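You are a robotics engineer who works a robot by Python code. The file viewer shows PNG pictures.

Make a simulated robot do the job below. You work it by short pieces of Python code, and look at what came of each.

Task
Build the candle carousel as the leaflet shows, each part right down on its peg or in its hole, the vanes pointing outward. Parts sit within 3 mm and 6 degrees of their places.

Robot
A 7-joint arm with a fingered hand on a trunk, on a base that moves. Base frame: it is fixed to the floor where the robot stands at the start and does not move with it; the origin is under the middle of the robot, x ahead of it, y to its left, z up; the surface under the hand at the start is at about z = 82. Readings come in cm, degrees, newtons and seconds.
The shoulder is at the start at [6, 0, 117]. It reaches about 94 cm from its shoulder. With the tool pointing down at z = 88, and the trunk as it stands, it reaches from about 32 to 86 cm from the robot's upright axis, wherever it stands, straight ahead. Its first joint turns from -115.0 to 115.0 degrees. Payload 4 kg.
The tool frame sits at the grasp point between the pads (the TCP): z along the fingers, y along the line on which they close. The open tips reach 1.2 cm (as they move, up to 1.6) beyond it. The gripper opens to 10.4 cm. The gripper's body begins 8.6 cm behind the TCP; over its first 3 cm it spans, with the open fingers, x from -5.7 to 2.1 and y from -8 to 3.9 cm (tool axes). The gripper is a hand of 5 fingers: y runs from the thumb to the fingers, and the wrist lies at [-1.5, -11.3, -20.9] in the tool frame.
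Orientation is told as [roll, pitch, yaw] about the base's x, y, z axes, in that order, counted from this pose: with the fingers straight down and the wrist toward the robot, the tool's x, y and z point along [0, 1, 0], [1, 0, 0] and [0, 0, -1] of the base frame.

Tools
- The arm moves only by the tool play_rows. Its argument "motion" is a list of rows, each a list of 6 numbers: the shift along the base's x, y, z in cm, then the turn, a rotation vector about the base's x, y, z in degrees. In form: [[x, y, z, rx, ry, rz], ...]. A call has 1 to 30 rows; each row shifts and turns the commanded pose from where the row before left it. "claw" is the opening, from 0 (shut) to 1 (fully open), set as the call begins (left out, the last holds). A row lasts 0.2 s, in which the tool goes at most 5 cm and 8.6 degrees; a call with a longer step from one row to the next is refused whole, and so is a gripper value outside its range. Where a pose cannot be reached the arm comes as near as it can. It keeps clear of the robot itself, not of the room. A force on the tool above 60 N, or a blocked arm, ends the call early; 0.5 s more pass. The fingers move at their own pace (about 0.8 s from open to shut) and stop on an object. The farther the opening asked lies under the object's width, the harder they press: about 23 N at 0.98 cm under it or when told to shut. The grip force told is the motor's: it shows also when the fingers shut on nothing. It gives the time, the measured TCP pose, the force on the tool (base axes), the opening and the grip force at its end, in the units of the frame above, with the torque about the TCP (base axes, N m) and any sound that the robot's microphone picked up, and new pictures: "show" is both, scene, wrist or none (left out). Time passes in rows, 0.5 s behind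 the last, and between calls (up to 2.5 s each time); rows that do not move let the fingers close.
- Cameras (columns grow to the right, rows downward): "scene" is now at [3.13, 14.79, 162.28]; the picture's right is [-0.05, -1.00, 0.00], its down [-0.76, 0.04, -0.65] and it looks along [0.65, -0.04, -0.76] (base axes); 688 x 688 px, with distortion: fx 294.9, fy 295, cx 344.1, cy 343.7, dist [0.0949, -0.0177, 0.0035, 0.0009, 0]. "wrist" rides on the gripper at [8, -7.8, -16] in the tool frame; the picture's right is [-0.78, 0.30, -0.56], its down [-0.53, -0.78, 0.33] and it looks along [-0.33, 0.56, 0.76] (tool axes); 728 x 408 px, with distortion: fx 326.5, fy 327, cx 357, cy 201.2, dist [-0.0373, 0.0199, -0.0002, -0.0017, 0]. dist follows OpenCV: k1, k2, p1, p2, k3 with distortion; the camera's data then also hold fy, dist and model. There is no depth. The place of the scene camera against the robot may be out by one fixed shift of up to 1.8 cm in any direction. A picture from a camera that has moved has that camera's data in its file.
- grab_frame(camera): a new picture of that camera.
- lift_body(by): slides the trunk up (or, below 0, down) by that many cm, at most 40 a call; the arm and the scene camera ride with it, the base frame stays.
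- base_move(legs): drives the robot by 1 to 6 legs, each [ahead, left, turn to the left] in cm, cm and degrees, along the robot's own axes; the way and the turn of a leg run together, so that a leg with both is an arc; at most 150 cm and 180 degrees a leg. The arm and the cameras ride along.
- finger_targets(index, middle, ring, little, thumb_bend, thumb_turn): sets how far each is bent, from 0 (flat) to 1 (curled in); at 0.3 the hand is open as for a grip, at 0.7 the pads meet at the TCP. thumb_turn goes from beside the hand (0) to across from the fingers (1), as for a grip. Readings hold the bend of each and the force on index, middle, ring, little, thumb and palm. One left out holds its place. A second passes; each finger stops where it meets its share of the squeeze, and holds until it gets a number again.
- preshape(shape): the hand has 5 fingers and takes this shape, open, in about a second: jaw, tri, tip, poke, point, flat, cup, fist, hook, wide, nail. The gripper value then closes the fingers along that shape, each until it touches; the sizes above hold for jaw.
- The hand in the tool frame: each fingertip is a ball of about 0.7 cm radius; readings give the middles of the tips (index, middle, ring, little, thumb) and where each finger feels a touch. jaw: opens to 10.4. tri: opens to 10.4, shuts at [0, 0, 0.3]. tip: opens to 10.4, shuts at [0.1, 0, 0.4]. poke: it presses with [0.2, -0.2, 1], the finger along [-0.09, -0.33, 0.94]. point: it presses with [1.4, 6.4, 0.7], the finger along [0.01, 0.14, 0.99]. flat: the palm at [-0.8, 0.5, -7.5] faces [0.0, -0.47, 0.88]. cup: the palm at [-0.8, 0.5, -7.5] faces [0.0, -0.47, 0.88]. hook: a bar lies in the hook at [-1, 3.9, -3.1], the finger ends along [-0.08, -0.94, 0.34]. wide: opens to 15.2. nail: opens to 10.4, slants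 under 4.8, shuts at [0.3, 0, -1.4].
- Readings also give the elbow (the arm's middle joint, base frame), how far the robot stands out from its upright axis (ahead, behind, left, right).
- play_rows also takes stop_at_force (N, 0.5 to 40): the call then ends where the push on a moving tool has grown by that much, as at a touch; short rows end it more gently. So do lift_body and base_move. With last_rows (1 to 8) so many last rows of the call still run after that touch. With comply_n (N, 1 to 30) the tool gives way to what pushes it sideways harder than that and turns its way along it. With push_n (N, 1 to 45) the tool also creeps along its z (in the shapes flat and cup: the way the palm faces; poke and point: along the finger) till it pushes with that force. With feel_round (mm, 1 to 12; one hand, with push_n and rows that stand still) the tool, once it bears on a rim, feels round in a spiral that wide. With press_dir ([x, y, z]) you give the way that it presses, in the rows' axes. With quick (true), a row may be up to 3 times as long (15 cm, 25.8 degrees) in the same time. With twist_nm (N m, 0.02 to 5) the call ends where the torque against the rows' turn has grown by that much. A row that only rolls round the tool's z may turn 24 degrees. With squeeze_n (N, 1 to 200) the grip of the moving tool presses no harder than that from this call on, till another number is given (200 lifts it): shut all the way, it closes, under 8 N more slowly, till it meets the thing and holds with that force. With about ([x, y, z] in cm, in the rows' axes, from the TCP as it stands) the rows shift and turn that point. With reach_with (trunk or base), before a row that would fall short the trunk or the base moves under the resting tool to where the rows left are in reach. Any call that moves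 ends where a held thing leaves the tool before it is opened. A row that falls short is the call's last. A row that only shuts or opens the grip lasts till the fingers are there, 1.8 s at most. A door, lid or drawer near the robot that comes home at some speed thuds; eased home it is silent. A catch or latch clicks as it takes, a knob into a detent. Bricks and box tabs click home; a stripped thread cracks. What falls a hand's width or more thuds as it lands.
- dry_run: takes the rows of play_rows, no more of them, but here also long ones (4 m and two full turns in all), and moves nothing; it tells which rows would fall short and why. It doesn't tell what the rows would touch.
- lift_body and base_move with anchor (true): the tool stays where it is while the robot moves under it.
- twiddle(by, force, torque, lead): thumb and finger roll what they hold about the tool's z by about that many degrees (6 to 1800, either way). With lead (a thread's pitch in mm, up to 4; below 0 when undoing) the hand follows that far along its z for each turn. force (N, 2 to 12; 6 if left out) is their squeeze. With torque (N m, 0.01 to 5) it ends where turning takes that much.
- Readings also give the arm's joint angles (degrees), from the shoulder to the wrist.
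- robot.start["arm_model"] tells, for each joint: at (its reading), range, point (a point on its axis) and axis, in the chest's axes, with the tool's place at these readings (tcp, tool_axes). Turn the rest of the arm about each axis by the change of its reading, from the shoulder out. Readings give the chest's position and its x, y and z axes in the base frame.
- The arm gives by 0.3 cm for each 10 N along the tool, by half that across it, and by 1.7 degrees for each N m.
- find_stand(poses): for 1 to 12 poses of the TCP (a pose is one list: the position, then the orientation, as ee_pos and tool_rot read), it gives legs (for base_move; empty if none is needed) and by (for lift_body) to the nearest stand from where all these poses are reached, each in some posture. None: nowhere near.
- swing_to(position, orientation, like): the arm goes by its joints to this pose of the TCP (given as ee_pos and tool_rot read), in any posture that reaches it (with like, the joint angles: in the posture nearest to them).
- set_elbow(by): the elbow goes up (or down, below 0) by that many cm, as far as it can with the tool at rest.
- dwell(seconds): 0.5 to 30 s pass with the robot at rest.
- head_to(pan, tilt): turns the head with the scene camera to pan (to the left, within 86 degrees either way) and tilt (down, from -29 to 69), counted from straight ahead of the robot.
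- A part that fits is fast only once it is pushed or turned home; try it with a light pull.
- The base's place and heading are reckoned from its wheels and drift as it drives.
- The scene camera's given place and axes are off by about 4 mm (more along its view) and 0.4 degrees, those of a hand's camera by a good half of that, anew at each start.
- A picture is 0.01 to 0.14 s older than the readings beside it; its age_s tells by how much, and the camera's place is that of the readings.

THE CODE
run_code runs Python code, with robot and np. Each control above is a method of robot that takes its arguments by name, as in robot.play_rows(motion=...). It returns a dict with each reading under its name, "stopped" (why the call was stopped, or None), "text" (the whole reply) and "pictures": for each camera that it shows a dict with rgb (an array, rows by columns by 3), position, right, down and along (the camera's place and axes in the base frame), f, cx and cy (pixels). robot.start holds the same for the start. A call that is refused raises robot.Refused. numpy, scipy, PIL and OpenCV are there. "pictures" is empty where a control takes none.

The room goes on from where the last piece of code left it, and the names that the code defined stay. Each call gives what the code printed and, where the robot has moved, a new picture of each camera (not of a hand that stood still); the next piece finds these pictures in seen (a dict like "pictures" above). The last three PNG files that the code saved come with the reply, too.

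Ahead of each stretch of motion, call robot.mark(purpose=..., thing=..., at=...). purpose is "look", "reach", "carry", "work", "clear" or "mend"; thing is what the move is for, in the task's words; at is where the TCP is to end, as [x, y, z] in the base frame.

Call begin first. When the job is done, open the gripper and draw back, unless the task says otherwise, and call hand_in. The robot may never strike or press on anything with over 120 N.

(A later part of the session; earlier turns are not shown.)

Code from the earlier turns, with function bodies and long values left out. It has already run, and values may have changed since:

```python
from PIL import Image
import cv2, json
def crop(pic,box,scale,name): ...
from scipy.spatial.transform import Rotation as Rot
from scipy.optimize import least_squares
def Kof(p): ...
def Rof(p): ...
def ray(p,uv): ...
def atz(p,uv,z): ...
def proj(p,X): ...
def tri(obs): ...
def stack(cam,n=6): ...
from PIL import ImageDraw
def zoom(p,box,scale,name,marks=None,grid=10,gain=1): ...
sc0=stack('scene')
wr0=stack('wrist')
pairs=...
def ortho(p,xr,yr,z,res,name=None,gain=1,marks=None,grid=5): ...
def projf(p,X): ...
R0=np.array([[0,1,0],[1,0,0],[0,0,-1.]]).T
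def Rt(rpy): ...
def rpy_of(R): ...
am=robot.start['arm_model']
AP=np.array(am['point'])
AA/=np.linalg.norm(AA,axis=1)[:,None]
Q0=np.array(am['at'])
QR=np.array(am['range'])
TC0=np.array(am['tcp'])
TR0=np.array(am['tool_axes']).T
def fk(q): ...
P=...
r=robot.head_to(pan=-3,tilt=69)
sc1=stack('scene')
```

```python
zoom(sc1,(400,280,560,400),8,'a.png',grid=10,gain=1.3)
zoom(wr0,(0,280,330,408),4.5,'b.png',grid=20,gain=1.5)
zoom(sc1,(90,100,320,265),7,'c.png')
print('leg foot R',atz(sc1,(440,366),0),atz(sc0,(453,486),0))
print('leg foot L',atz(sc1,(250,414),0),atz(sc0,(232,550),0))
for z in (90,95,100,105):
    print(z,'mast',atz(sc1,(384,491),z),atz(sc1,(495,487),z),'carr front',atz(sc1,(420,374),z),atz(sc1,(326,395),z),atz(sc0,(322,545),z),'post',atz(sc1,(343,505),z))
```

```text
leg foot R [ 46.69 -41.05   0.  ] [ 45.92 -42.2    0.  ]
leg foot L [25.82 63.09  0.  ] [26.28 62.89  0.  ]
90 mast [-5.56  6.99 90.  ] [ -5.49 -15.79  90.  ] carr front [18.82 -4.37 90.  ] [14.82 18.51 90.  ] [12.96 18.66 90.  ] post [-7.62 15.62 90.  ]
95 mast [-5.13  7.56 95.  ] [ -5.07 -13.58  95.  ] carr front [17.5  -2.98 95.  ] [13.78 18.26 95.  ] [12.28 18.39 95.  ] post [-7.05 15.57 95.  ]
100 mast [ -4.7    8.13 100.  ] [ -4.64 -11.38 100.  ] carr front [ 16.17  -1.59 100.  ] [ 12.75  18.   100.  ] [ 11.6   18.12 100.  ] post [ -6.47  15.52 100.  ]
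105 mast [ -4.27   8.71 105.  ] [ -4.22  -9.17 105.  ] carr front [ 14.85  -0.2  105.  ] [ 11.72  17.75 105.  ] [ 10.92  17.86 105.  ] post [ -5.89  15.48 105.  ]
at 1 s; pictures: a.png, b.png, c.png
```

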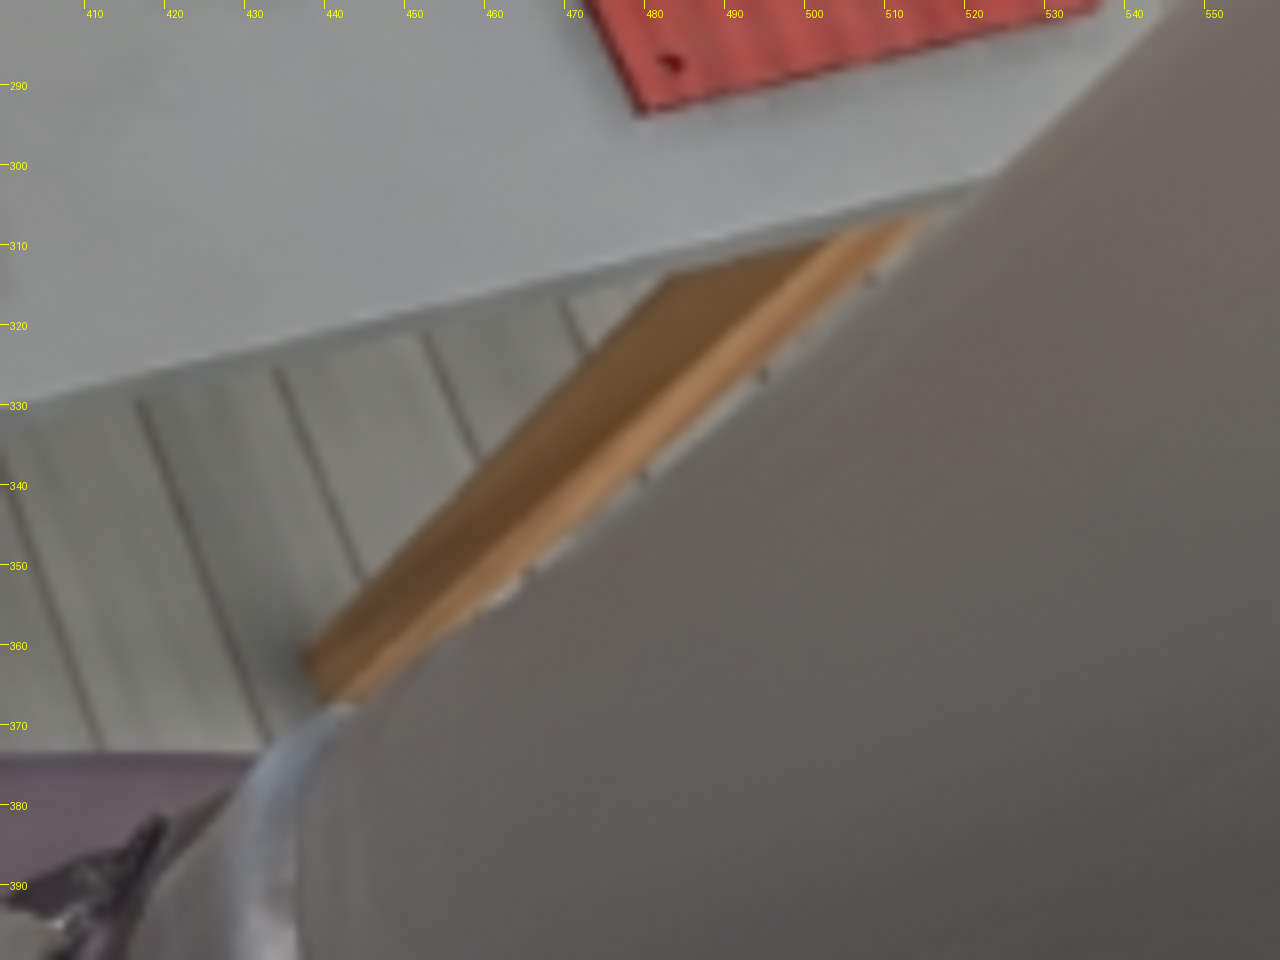

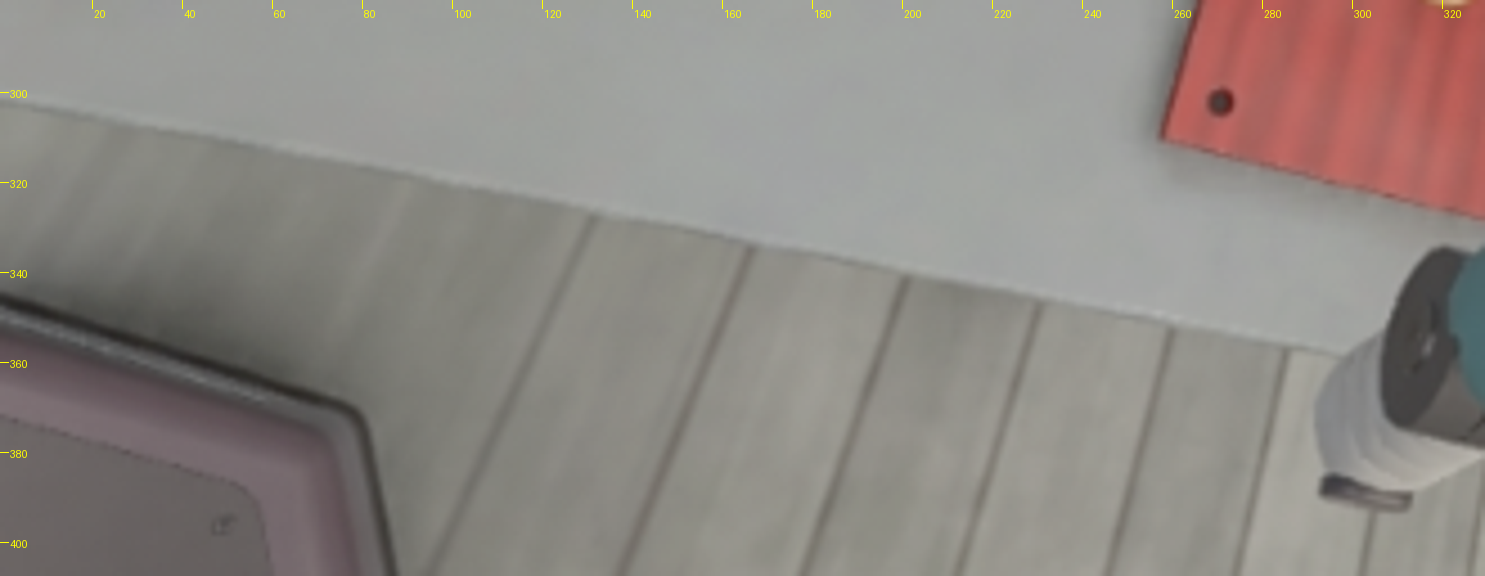

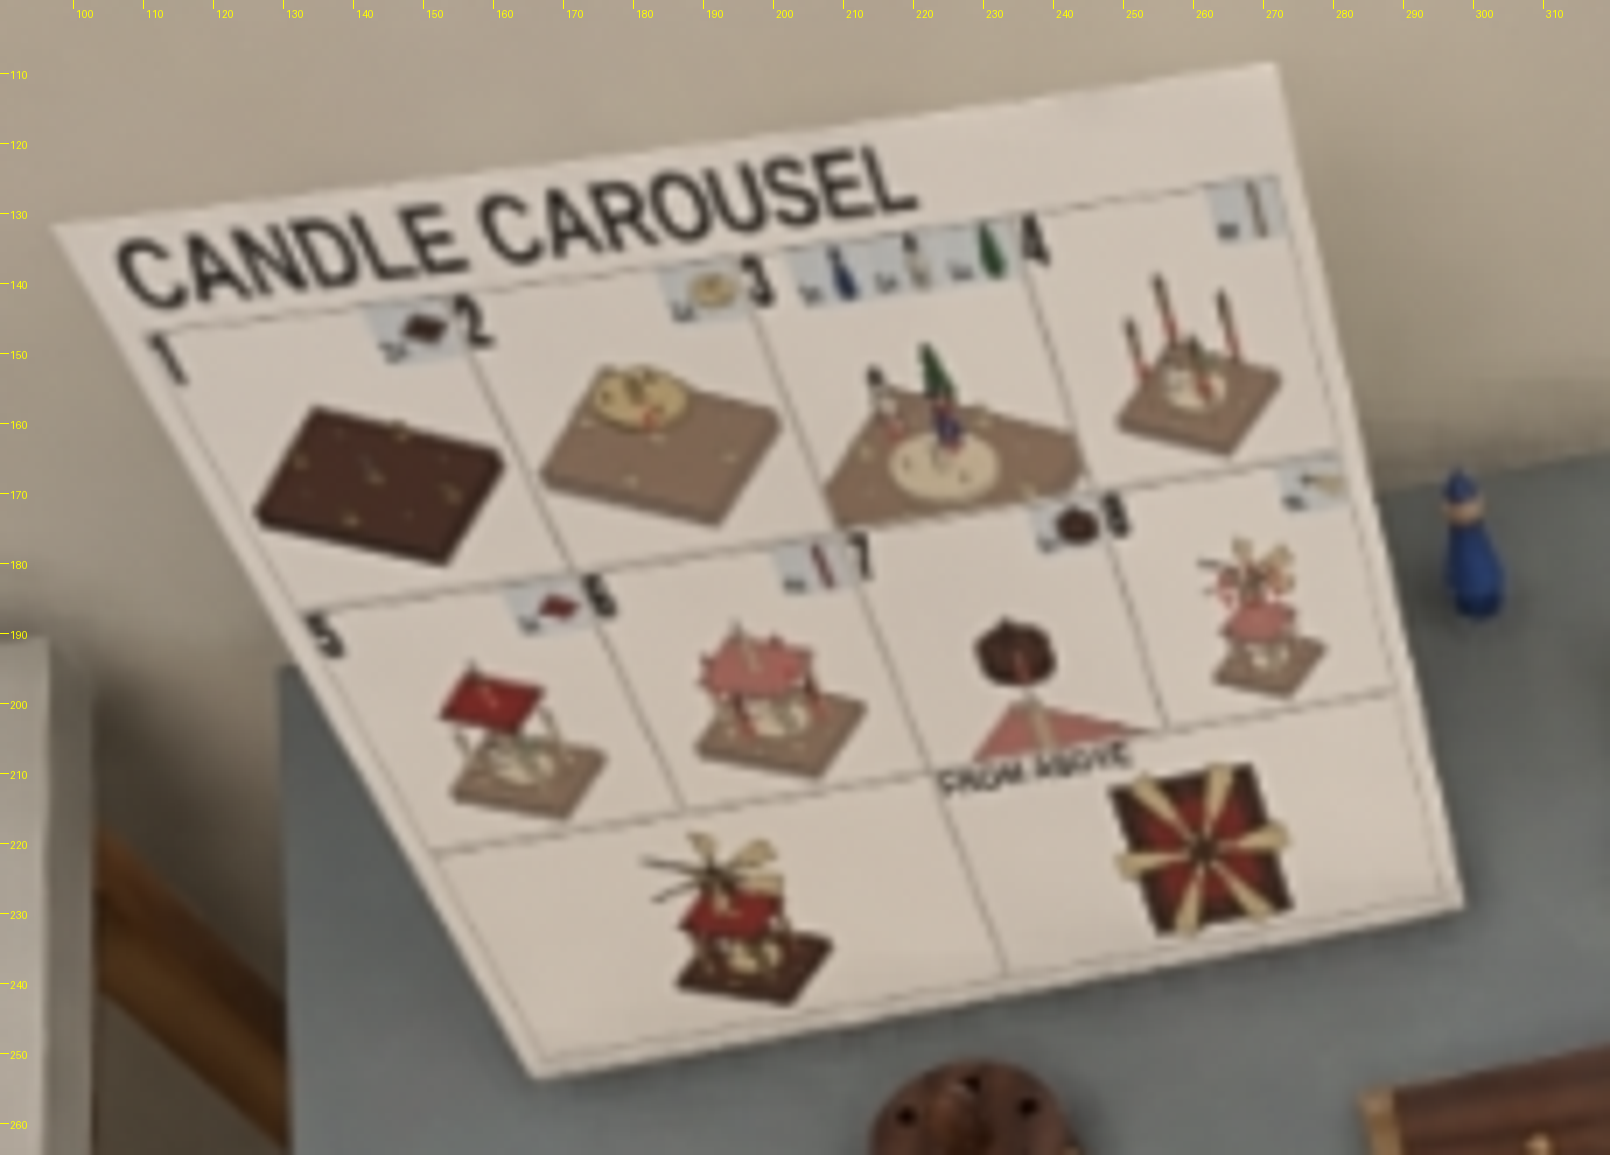

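```python
def ik(p,R,chest,q0,w=0.02):
    p=np.array(p,float)-chest
    def f(q):
        t,Rq,pts=fk(q)
        return np.r_[t-p,Rot.from_matrix(Rq@R.T).as_rotvec()*30,w*(pts[3,2]-36)*0.3]
    r=least_squares(f,np.clip(q0,QR[:,0]+3.1,QR[:,1]-3.1),bounds=(QR[:,0]+3,QR[:,1]-3),max_nfev=60)
    return r.x,np.linalg.norm(r.fun[:6])
def ikbest(p,rpy,chest):
    best=None
    b=-np.degrees(np.arctan2(p[1]-chest[1],p[0]-chest[0]-6))
    for q0 in ([b,20,0,100,0,30,-90],[b,20,0,100,60,60,0],[b,20,0,100,-60,60,-150],[b,20,0,100,0,70,90]):
        q,e=ik(p,Rt(rpy),chest,np.array(q0,float))
        if best is None or e<best[1]: best=(q,e)
        if e<0.05: break
    return best
ops={'disc':([59,-14.7,84],[0,0,0]),'discP':([50.5,14,87],[0,0,20]),'snow':([98,-4,86],[0,0,0]),'snowup':([98,-4,94],[0,0,0]),'blue':([90,25,86],[0,0,20]),'tree':([32,37,86],[0,0,60]),'pil1':([43,57,94],[0,0,60]),'pegNR':([44.5,5,94],[0,0,45]),'pegNL':([41.5,20,94],[0,0,45]),'roof':([55,-35,88],[0,0,0]),'v1':([76,13,86],[0,0,101]),'v6':([83,-21,86],[0,0,101]),'v6b':([83,-21,86],[0,0,-79])}
for k in range(6):
    th=np.radians(11+60*k); ops['vp%d'%k]=([50.5+4.5*np.cos(th),14+4.5*np.sin(th),108],[0,0,101+60*k])
for st in ([17,-9],):
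    print(st)
    for k,(p,o) in ops.items():
        q,e=ikbest(p,o,np.array([st[0]+.18,st[1],117])); print('  ',k,np.round(q),round(e,2))
```

```text
[17, -9]
   disc [ 17.  49.   1. 132. -15. -38.  -2.] 0.0
   discP [-46.  42.   0. 136.  27. -35.  -1.] 0.0
   snow [-3. 76. -0. 46. -5. 21.  7.] 0.0
   snowup [-3. 67. -0. 49. -4. 27.  6.] 0.0
   blue [-27.  76.  -0.  46. -11.  21.  16.] 0.0
   tree [-83.  48.   0. 116.  37. -23. -16.] 0.0
   pil1 [-74.  57.   0.  69. -27.  19.  37.] 0.0
   pegNR [ -40.   23.  -22.  149.  133.   32. -155.] 2.7
   pegNL [-60.  24.   0. 142.  23. -24.  -9.] 0.0
   roof [  53.   44.   -0.  119.  103.   30. -152.] 0.0
   v1 [ -11.   67.   -0.   67.   46.   57. -119.] 0.0
   v6 [  20.   86.   -0.   26.   31.   90. -127.] 0.0
   v6b [  1.  65.  -0.  70. 129. -49. -66.] 0.0
   vp0 [  -7.   18.   16.  111.   41.   53. -106.] 0.0
   vp1 [ -31.   30.    1.   92.   27.   84. -138.] 0.0
   vp2 [ -32.   32.   21.   91.   -3.   95. -167.] 0.0
   vp3 [-60.  18.   0. 110. -24.  82. 148.] 0.0
   vp4 [-99.  -1. -44. 132. -51.  50. 109.] 0.0
   vp5 [-26.  -2.  -0. 133.  36.  16. -47.] 0.0
at 1 s; pictures: none, as the robot has not moved
```

```python
robot.mark(purpose="reach",thing="turntable disc (stand from which all parts are in reach)",at=[59,-32.5,117])
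r=robot.base_move(legs=[[16.5,-10,0]]); print(r['text'])
last=r
sc2=stack('scene'); wr2=stack('wrist')
wr0['tcp']=np.array(robot.start['ee_pos']);wr0['rpy']=np.array(robot.start['tool_rot'])
wr2['tcp']=np.array(r['ee_pos']);wr2['rpy']=np.array(r['tool_rot'])
print(sc2['position'],wr2['position'])
zoom(sc2,(40,130,320,450),4.5,'a.png',grid=20)
zoom(sc2,(250,170,560,430),5,'b.png',grid=20)
zoom(wr2,(0,40,400,408),3.5,'c.png',grid=20)
```

```text
time_s: 3.2
ee_pos: [59.4, -32.59, 117.11]
tool_rot: [0.0, 0.1, 0.1]
wrist_force: [0.3, 0.2, 0.2]
moment: [0.03, -0.01, 0.01]
finger_gap: 10.38
grasp_force: 0.0
shape: jaw
bend: [0.3, 0.3, 0.3, 0.3, 0.3, 0.97]
finger forces: [0.0, 0.0, 0.0, 0.0, 0.1, 0.1]
fingertips: [[0.65, 5.83, 0.3], [-1.14, 5.85, 0.47], [-2.87, 5.93, -0.05], [-4.31, 5.7, -1.92], [-0.02, -5.92, 0.23]]
joint angles: [37.3, 4.1, -6.8, 109.2, 37.2, 44.7, -65.8]
elbow: [24.74, -11.49, 151.69]
trunk travel left (down, up): [-75.0, 24.0]
robot x, y, heading: [16.8, -10.0, 0.0]
stands out: [50.1, 27.6, 27.6, 29.7]
chest position: [16.9, -10.13, 117.04]
chest axes: [[1.0, 0.0019, -0.0009], [-0.0019, 1.0, 0.0001], [0.0009, -0.0001, 1.0]]
head pan, tilt: [-2.9, 68.6]
[ 17.28   4.76 159.66] [ 51.66 -24.5  133.04]
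at 3 s; pictures: scene, wrist, a.png, b.png, c.png
```

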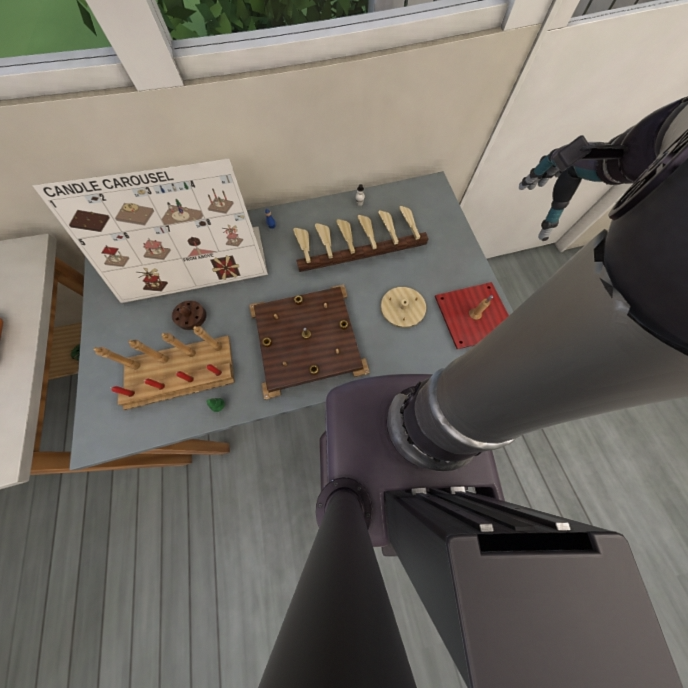

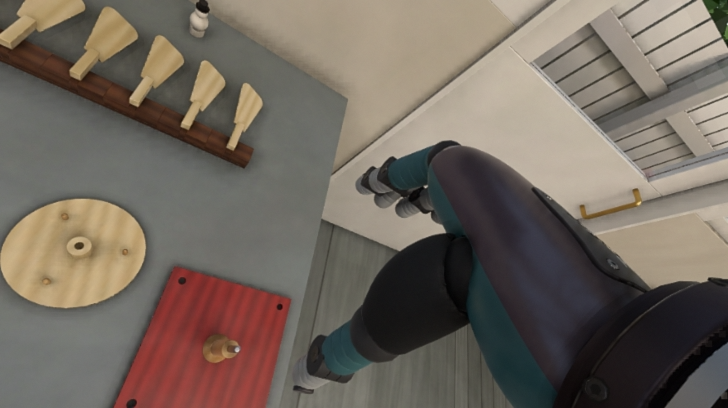

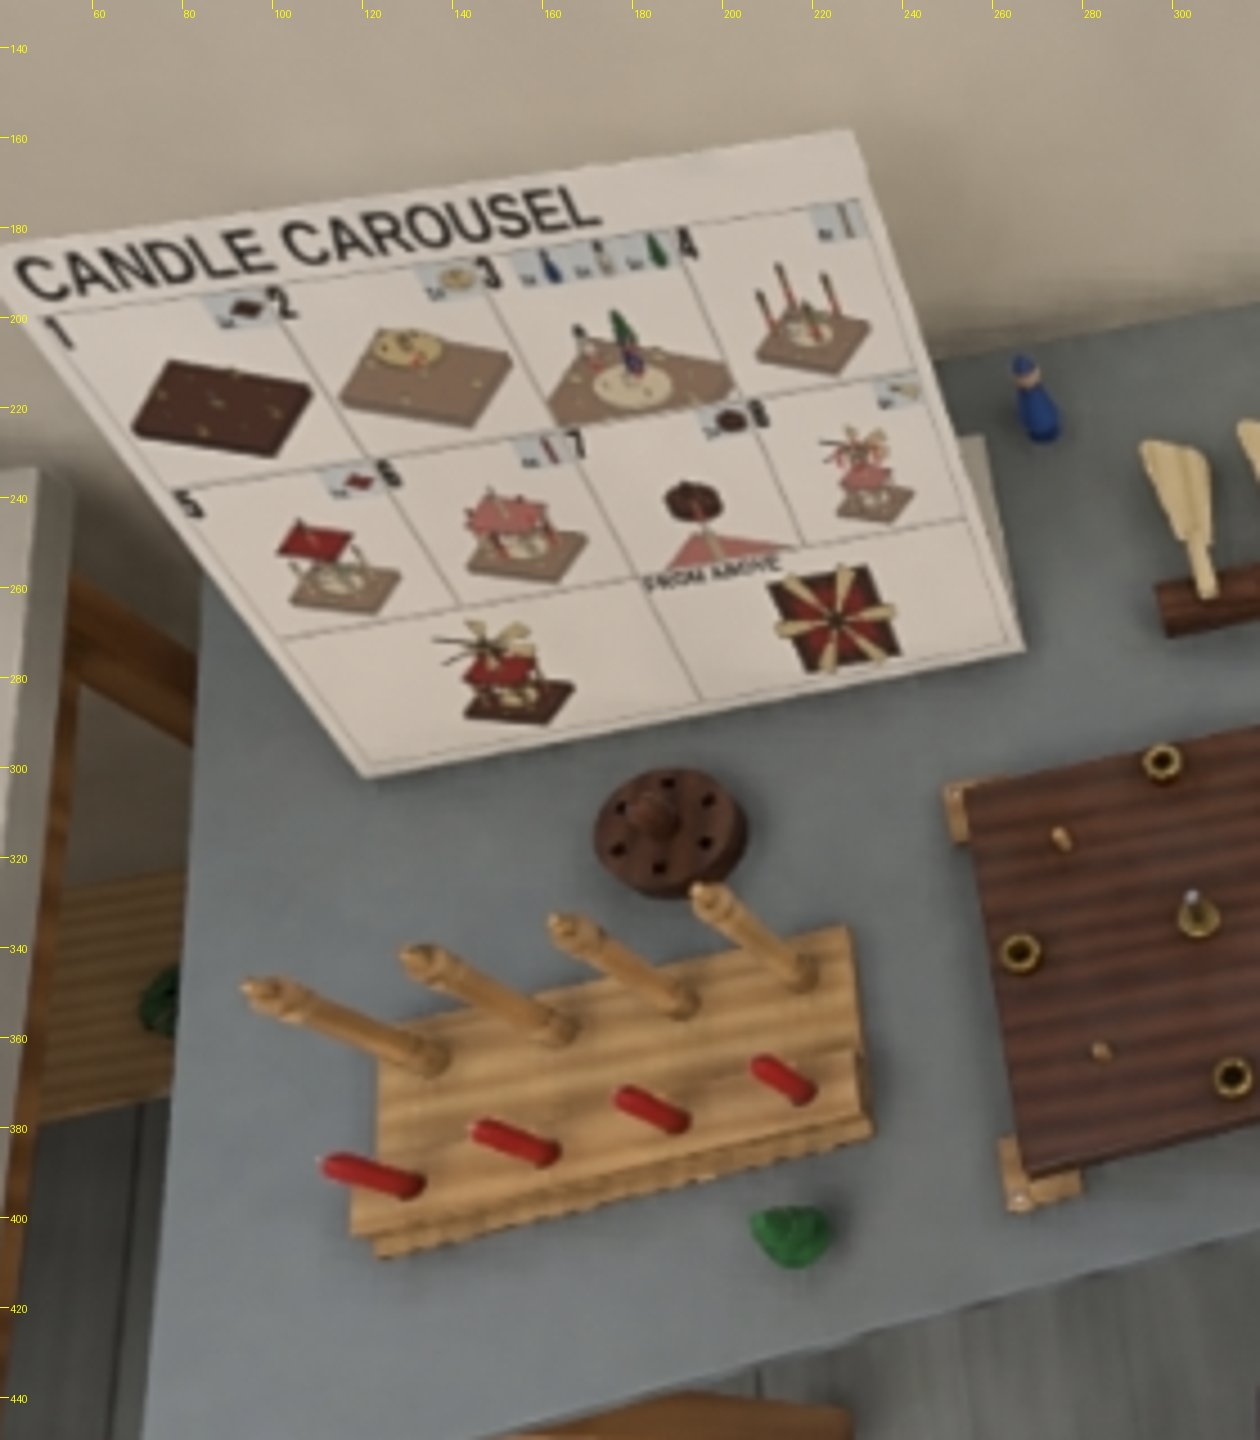

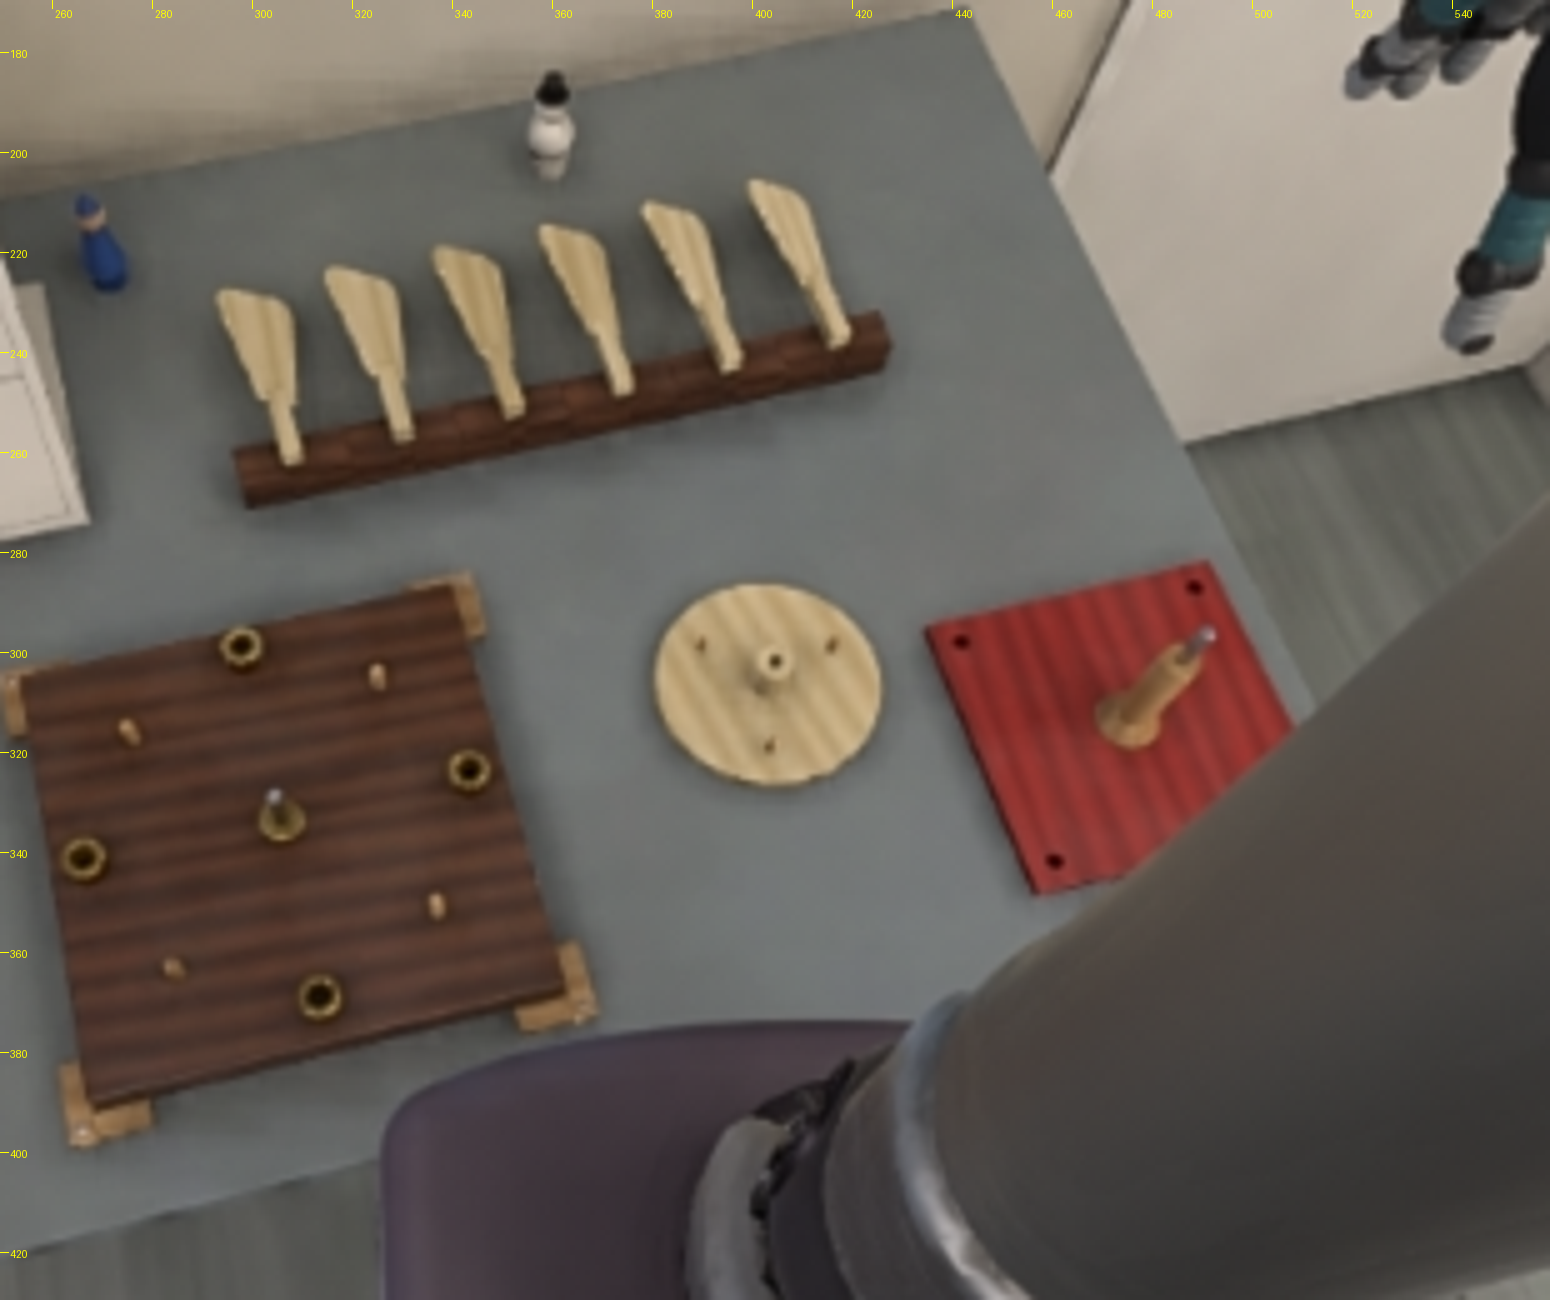

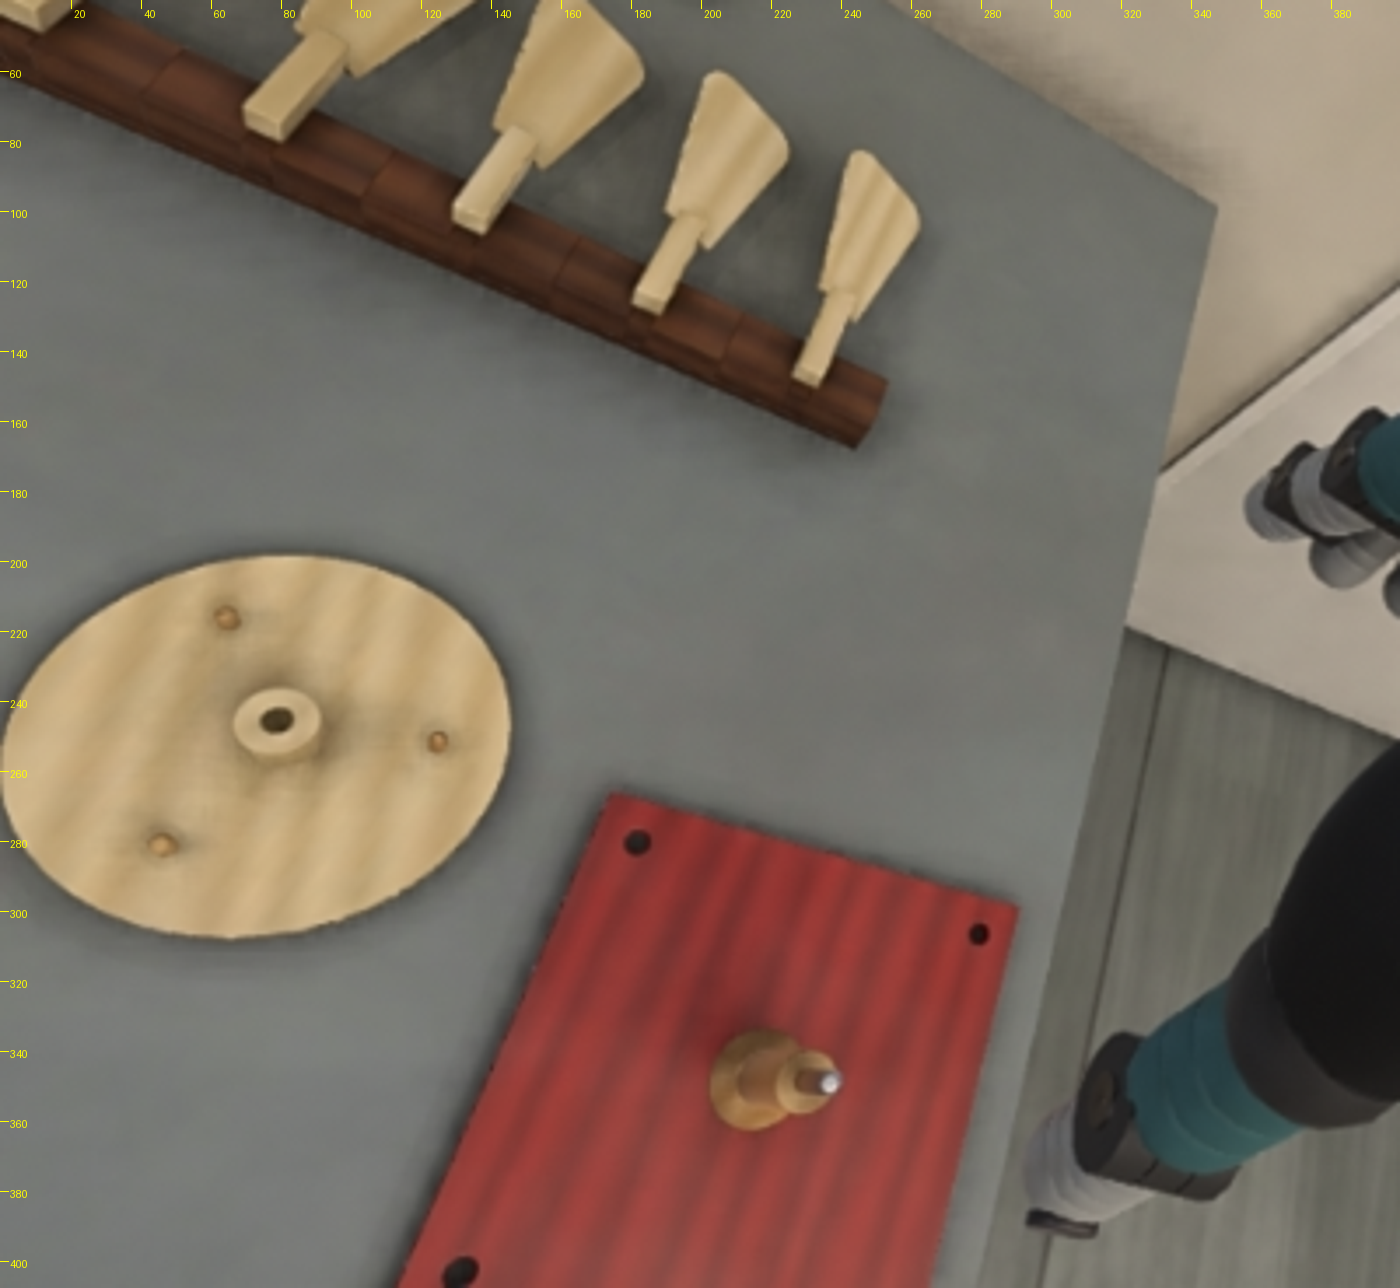

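```python
robot.mark(purpose="reach",thing="turntable disc",at=[59,-14.6,84])
r=robot.preshape(shape='tri'); print(r['text']); last=r
print(repr(wr2['position']),wr2['right'].tolist(), r['ee_pos'],r['tool_rot'])
```

```text
time_s: 4.1
ee_pos: [59.39, -32.59, 117.13]
tool_rot: [0.0, 0.1, 0.1]
wrist_force: [-0.3, -0.2, 0.1]
moment: [-0.03, -0.02, -0.02]
finger_gap: 10.17
grasp_force: 0.0
shape: tri
bend: [0.31, 0.3, 0.93, 0.93, 0.3, 0.97]
finger forces: [0.0, 0.1, 0.0, 0.1, 0.1, 0.0]
fingertips: [[0.89, 5.81, 0.25], [-0.94, 5.9, 0.41], [-2.5, -0.67, -5.26], [-3.72, -0.93, -5.68], [-0.02, -5.92, 0.23]]
joint angles: [37.3, 4.1, -6.8, 109.2, 37.2, 44.7, -65.8]
elbow: [24.74, -11.49, 151.69]
trunk travel left (down, up): [-75.0, 24.0]
robot x, y, heading: [16.83, -10.01, 0.0]
stands out: [50.0, 27.6, 27.6, 29.7]
chest position: [16.9, -10.12, 117.04]
chest axes: [[1.0, 0.0019, -0.0007], [-0.0019, 1.0, -0.0001], [0.0007, 0.0001, 1.0]]
head pan, tilt: [-2.9, 68.6]
array([ 51.66, -24.5 , 133.04]) [0.2972, -0.7764, 0.5559] [59.39, -32.59, 117.13] [0.0, 0.1, 0.1]
at 4 s; pictures: scene, wrist
```

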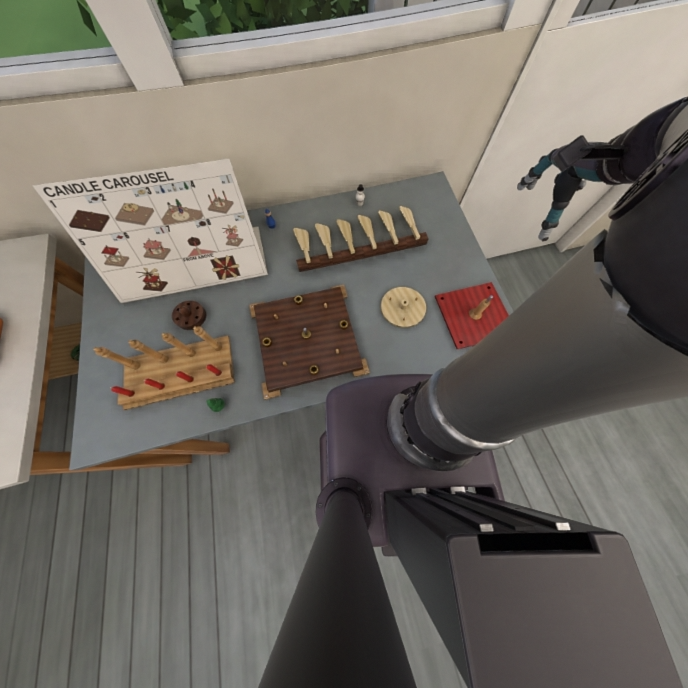

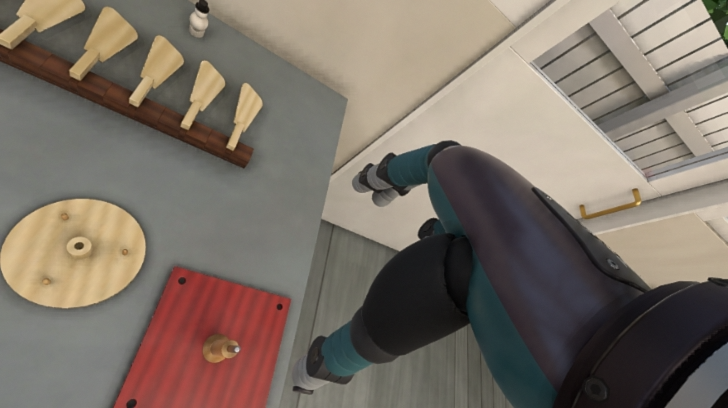

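```python
from scipy.ndimage import gaussian_filter1d
from scipy.spatial.transform import Slerp
PICS={'sc0':sc0,'sc1':sc1,'sc2':sc2,'wr0':wr0,'wr2':wr2}
for k,p in PICS.items(): p['cam']='scene' if k[0]=='s' else 'wrist'; p['stand']=0 if k in('sc0','sc1','wr0') else 1
def brief(r,more=False):
    ks=['time_s','stopped','ee_pos','tool_rot','wrist_force','moment','finger_gap','grasp_force','finger forces','joint angles']
    print(' | '.join('%s %s'%(k,r.get(k)) for k in ks))
    if more: print('tips',r.get('fingertips'))
    known=('time_s','ee_pos','tool_rot','wrist_force','moment','finger_gap','grasp_force','shape','bend','finger forces','fingertips','joint angles','elbow','trunk travel','robot x','stands out','chest','head pan')
    for l in r['text'].split('\n'):
        if not l.startswith(known): print('   >',l)
def mkrows(wps,v=4.0,w=7.5,p0=None,R0_=None,sig=0.6,ease=1.5):
    P=[np.array(last['ee_pos'] if p0 is None else p0,float)];Rs=[Rt(last['tool_rot']) if R0_ is None else R0_]
    for wp in wps:
        P.append(np.array(wp[0],float)); o=wp[1] if len(wp)>1 else None
        Rs.append(Rs[-1] if o is None else (np.array(o) if np.ndim(o)==2 else Rt(o if np.ndim(o) else [0,0,o])))
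    dp=[];dq=[]
    for i in range(len(P)-1):
        rv=Rot.from_matrix(Rs[i+1]@Rs[i].T).as_rotvec()
        vi=wps[i][2] if len(wps[i])>2 else v
        T=max(np.linalg.norm(P[i+1]-P[i])/vi,np.degrees(np.linalg.norm(rv))/w,0.05)
        n=max(int(np.ceil(T*20)),1)
        for k in range(n):
            dp.append(P[i]+(P[i+1]-P[i])*k/n); dq.append(Rot.from_matrix(Rot.from_rotvec(rv*k/n).as_matrix()@Rs[i]).as_quat())
    dp.append(P[-1]);dq.append(Rot.from_matrix(Rs[-1]).as_quat())
    dp=np.array(dp);dq=np.array(dq)
    for i in range(1,len(dq)):
        if dq[i]@dq[i-1]<0:dq[i]*=-1
    m=int(sig*20*2)
    X=np.c_[dp,dq];X=np.r_[[X[0]]*m,X,[X[-1]]*m]
    X=gaussian_filter1d(X,sig*20,axis=0,mode='nearest',truncate=2)
    n=int(np.ceil((len(X)-1)/20));idx=np.round(np.linspace(0,len(X)-1,n+1)).astype(int)
    X=X[idx];RR=Rot.from_quat(X[:,3:])
    return [np.r_[X[i+1,:3]-X[i,:3],np.degrees((RR[i+1]*RR[i].inv()).as_rotvec())].round(4).tolist() for i in range(n)]
def play(rows,**kw):
    global last
    while rows:
        n=len(rows) if len(rows)<=30 else (len(rows)+1)//2 if len(rows)<=60 else 30
        r=robot.play_rows(motion=rows[:n],**kw); rows=rows[n:]; last=r
        if r['stopped']: break
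    return r
def dry(rows):
    rr=rows
    if len(rr)>30:
        k=int(np.ceil(len(rr)/30)); rr=[]
        for i in range(0,len(rows),k):
            c=np.array(rows[i:i+k]);Q=Rot.identity()
            for x in c: Q=Rot.from_rotvec(np.radians(x[3:]))*Q
            rr.append(np.r_[c[:,:3].sum(0),np.degrees(Q.as_rotvec())].tolist())
    return robot.dry_run(motion=rr)
def go(wps,v=4.0,w=7.5,sig=0.6,more=False,**kw):
    rows=mkrows(wps,v,w,sig=sig); r=play(rows,**kw); brief(r,more); return r
def snap(name,cam='wrist',n=3):
    p=stack(cam,n);p['cam']=cam;p['stand']=1;p['tcp']=np.array(last['ee_pos']);p['rpy']=np.array(last['tool_rot']);p['tips']=np.array(last['fingertips']);PICS[name]=p;return p
print(tri([(wr0,(231,183.7)),(wr2,(78.6,245.3)),(sc2,(404.5,301.6))]))
rows=mkrows([([58.9,-14.6,93],20)]);print(len(rows),dry(rows))
go([([58.9,-14.6,93],20)],claw=0.42,more=True)
p=snap('w3');zoom(p,(0,0,728,408),2,'a.png',grid=50)
```

```text
(array([ 58.86, -14.61,  84.7 ]), [array([-0.3,  0.8]), array([0. , 0.6]), array([-0.3, -0.6])])
10 {'stopped': None, 'text': 'every row is in reach\nfingertips at the last pose, as now bent (base frame): [[63.9, -11.8, 92.7], [64.6, -13.5, 92.6], [59.0, -17.2, 98.2], [59.2, -18.4, 98.7], [53.3, -16.6, 92.8]]', 'every row is in reach': '', 'fingertips at the last pose, as now bent (base frame)': [[63.9, -11.8, 92.7], [64.6, -13.5, 92.6], [59.0, -17.2, 98.2], [59.2, -18.4, 98.7], [53.3, -16.6, 92.8]], 'pictures': {}}
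time_s 7.4 | stopped None | ee_pos [58.74, -14.45, 92.98] | tool_rot [-0.1, -0.3, 19.9] | wrist_force [-0.5, 0.2, 0.2] | moment [0.02, -0.02, 0.01] | finger_gap 4.26 | grasp_force 0.1 | finger forces [0.0, 0.0, 0.0, 0.0, 0.0, 0.0] | joint angles [28.3, 29.7, 7.9, 133.9, 120.6, 23.5, -159.8]
tips [[0.88, 2.97, 0.35], [-0.91, 2.9, 0.34], [-2.55, -0.65, -5.43], [-3.62, -0.78, -6.26], [-0.01, -3.01, 0.29]]
   > joints allow a turn about the tool's z of: [360.0, -210.0]
at 7 s; pictures: scene, wrist, a.png
```

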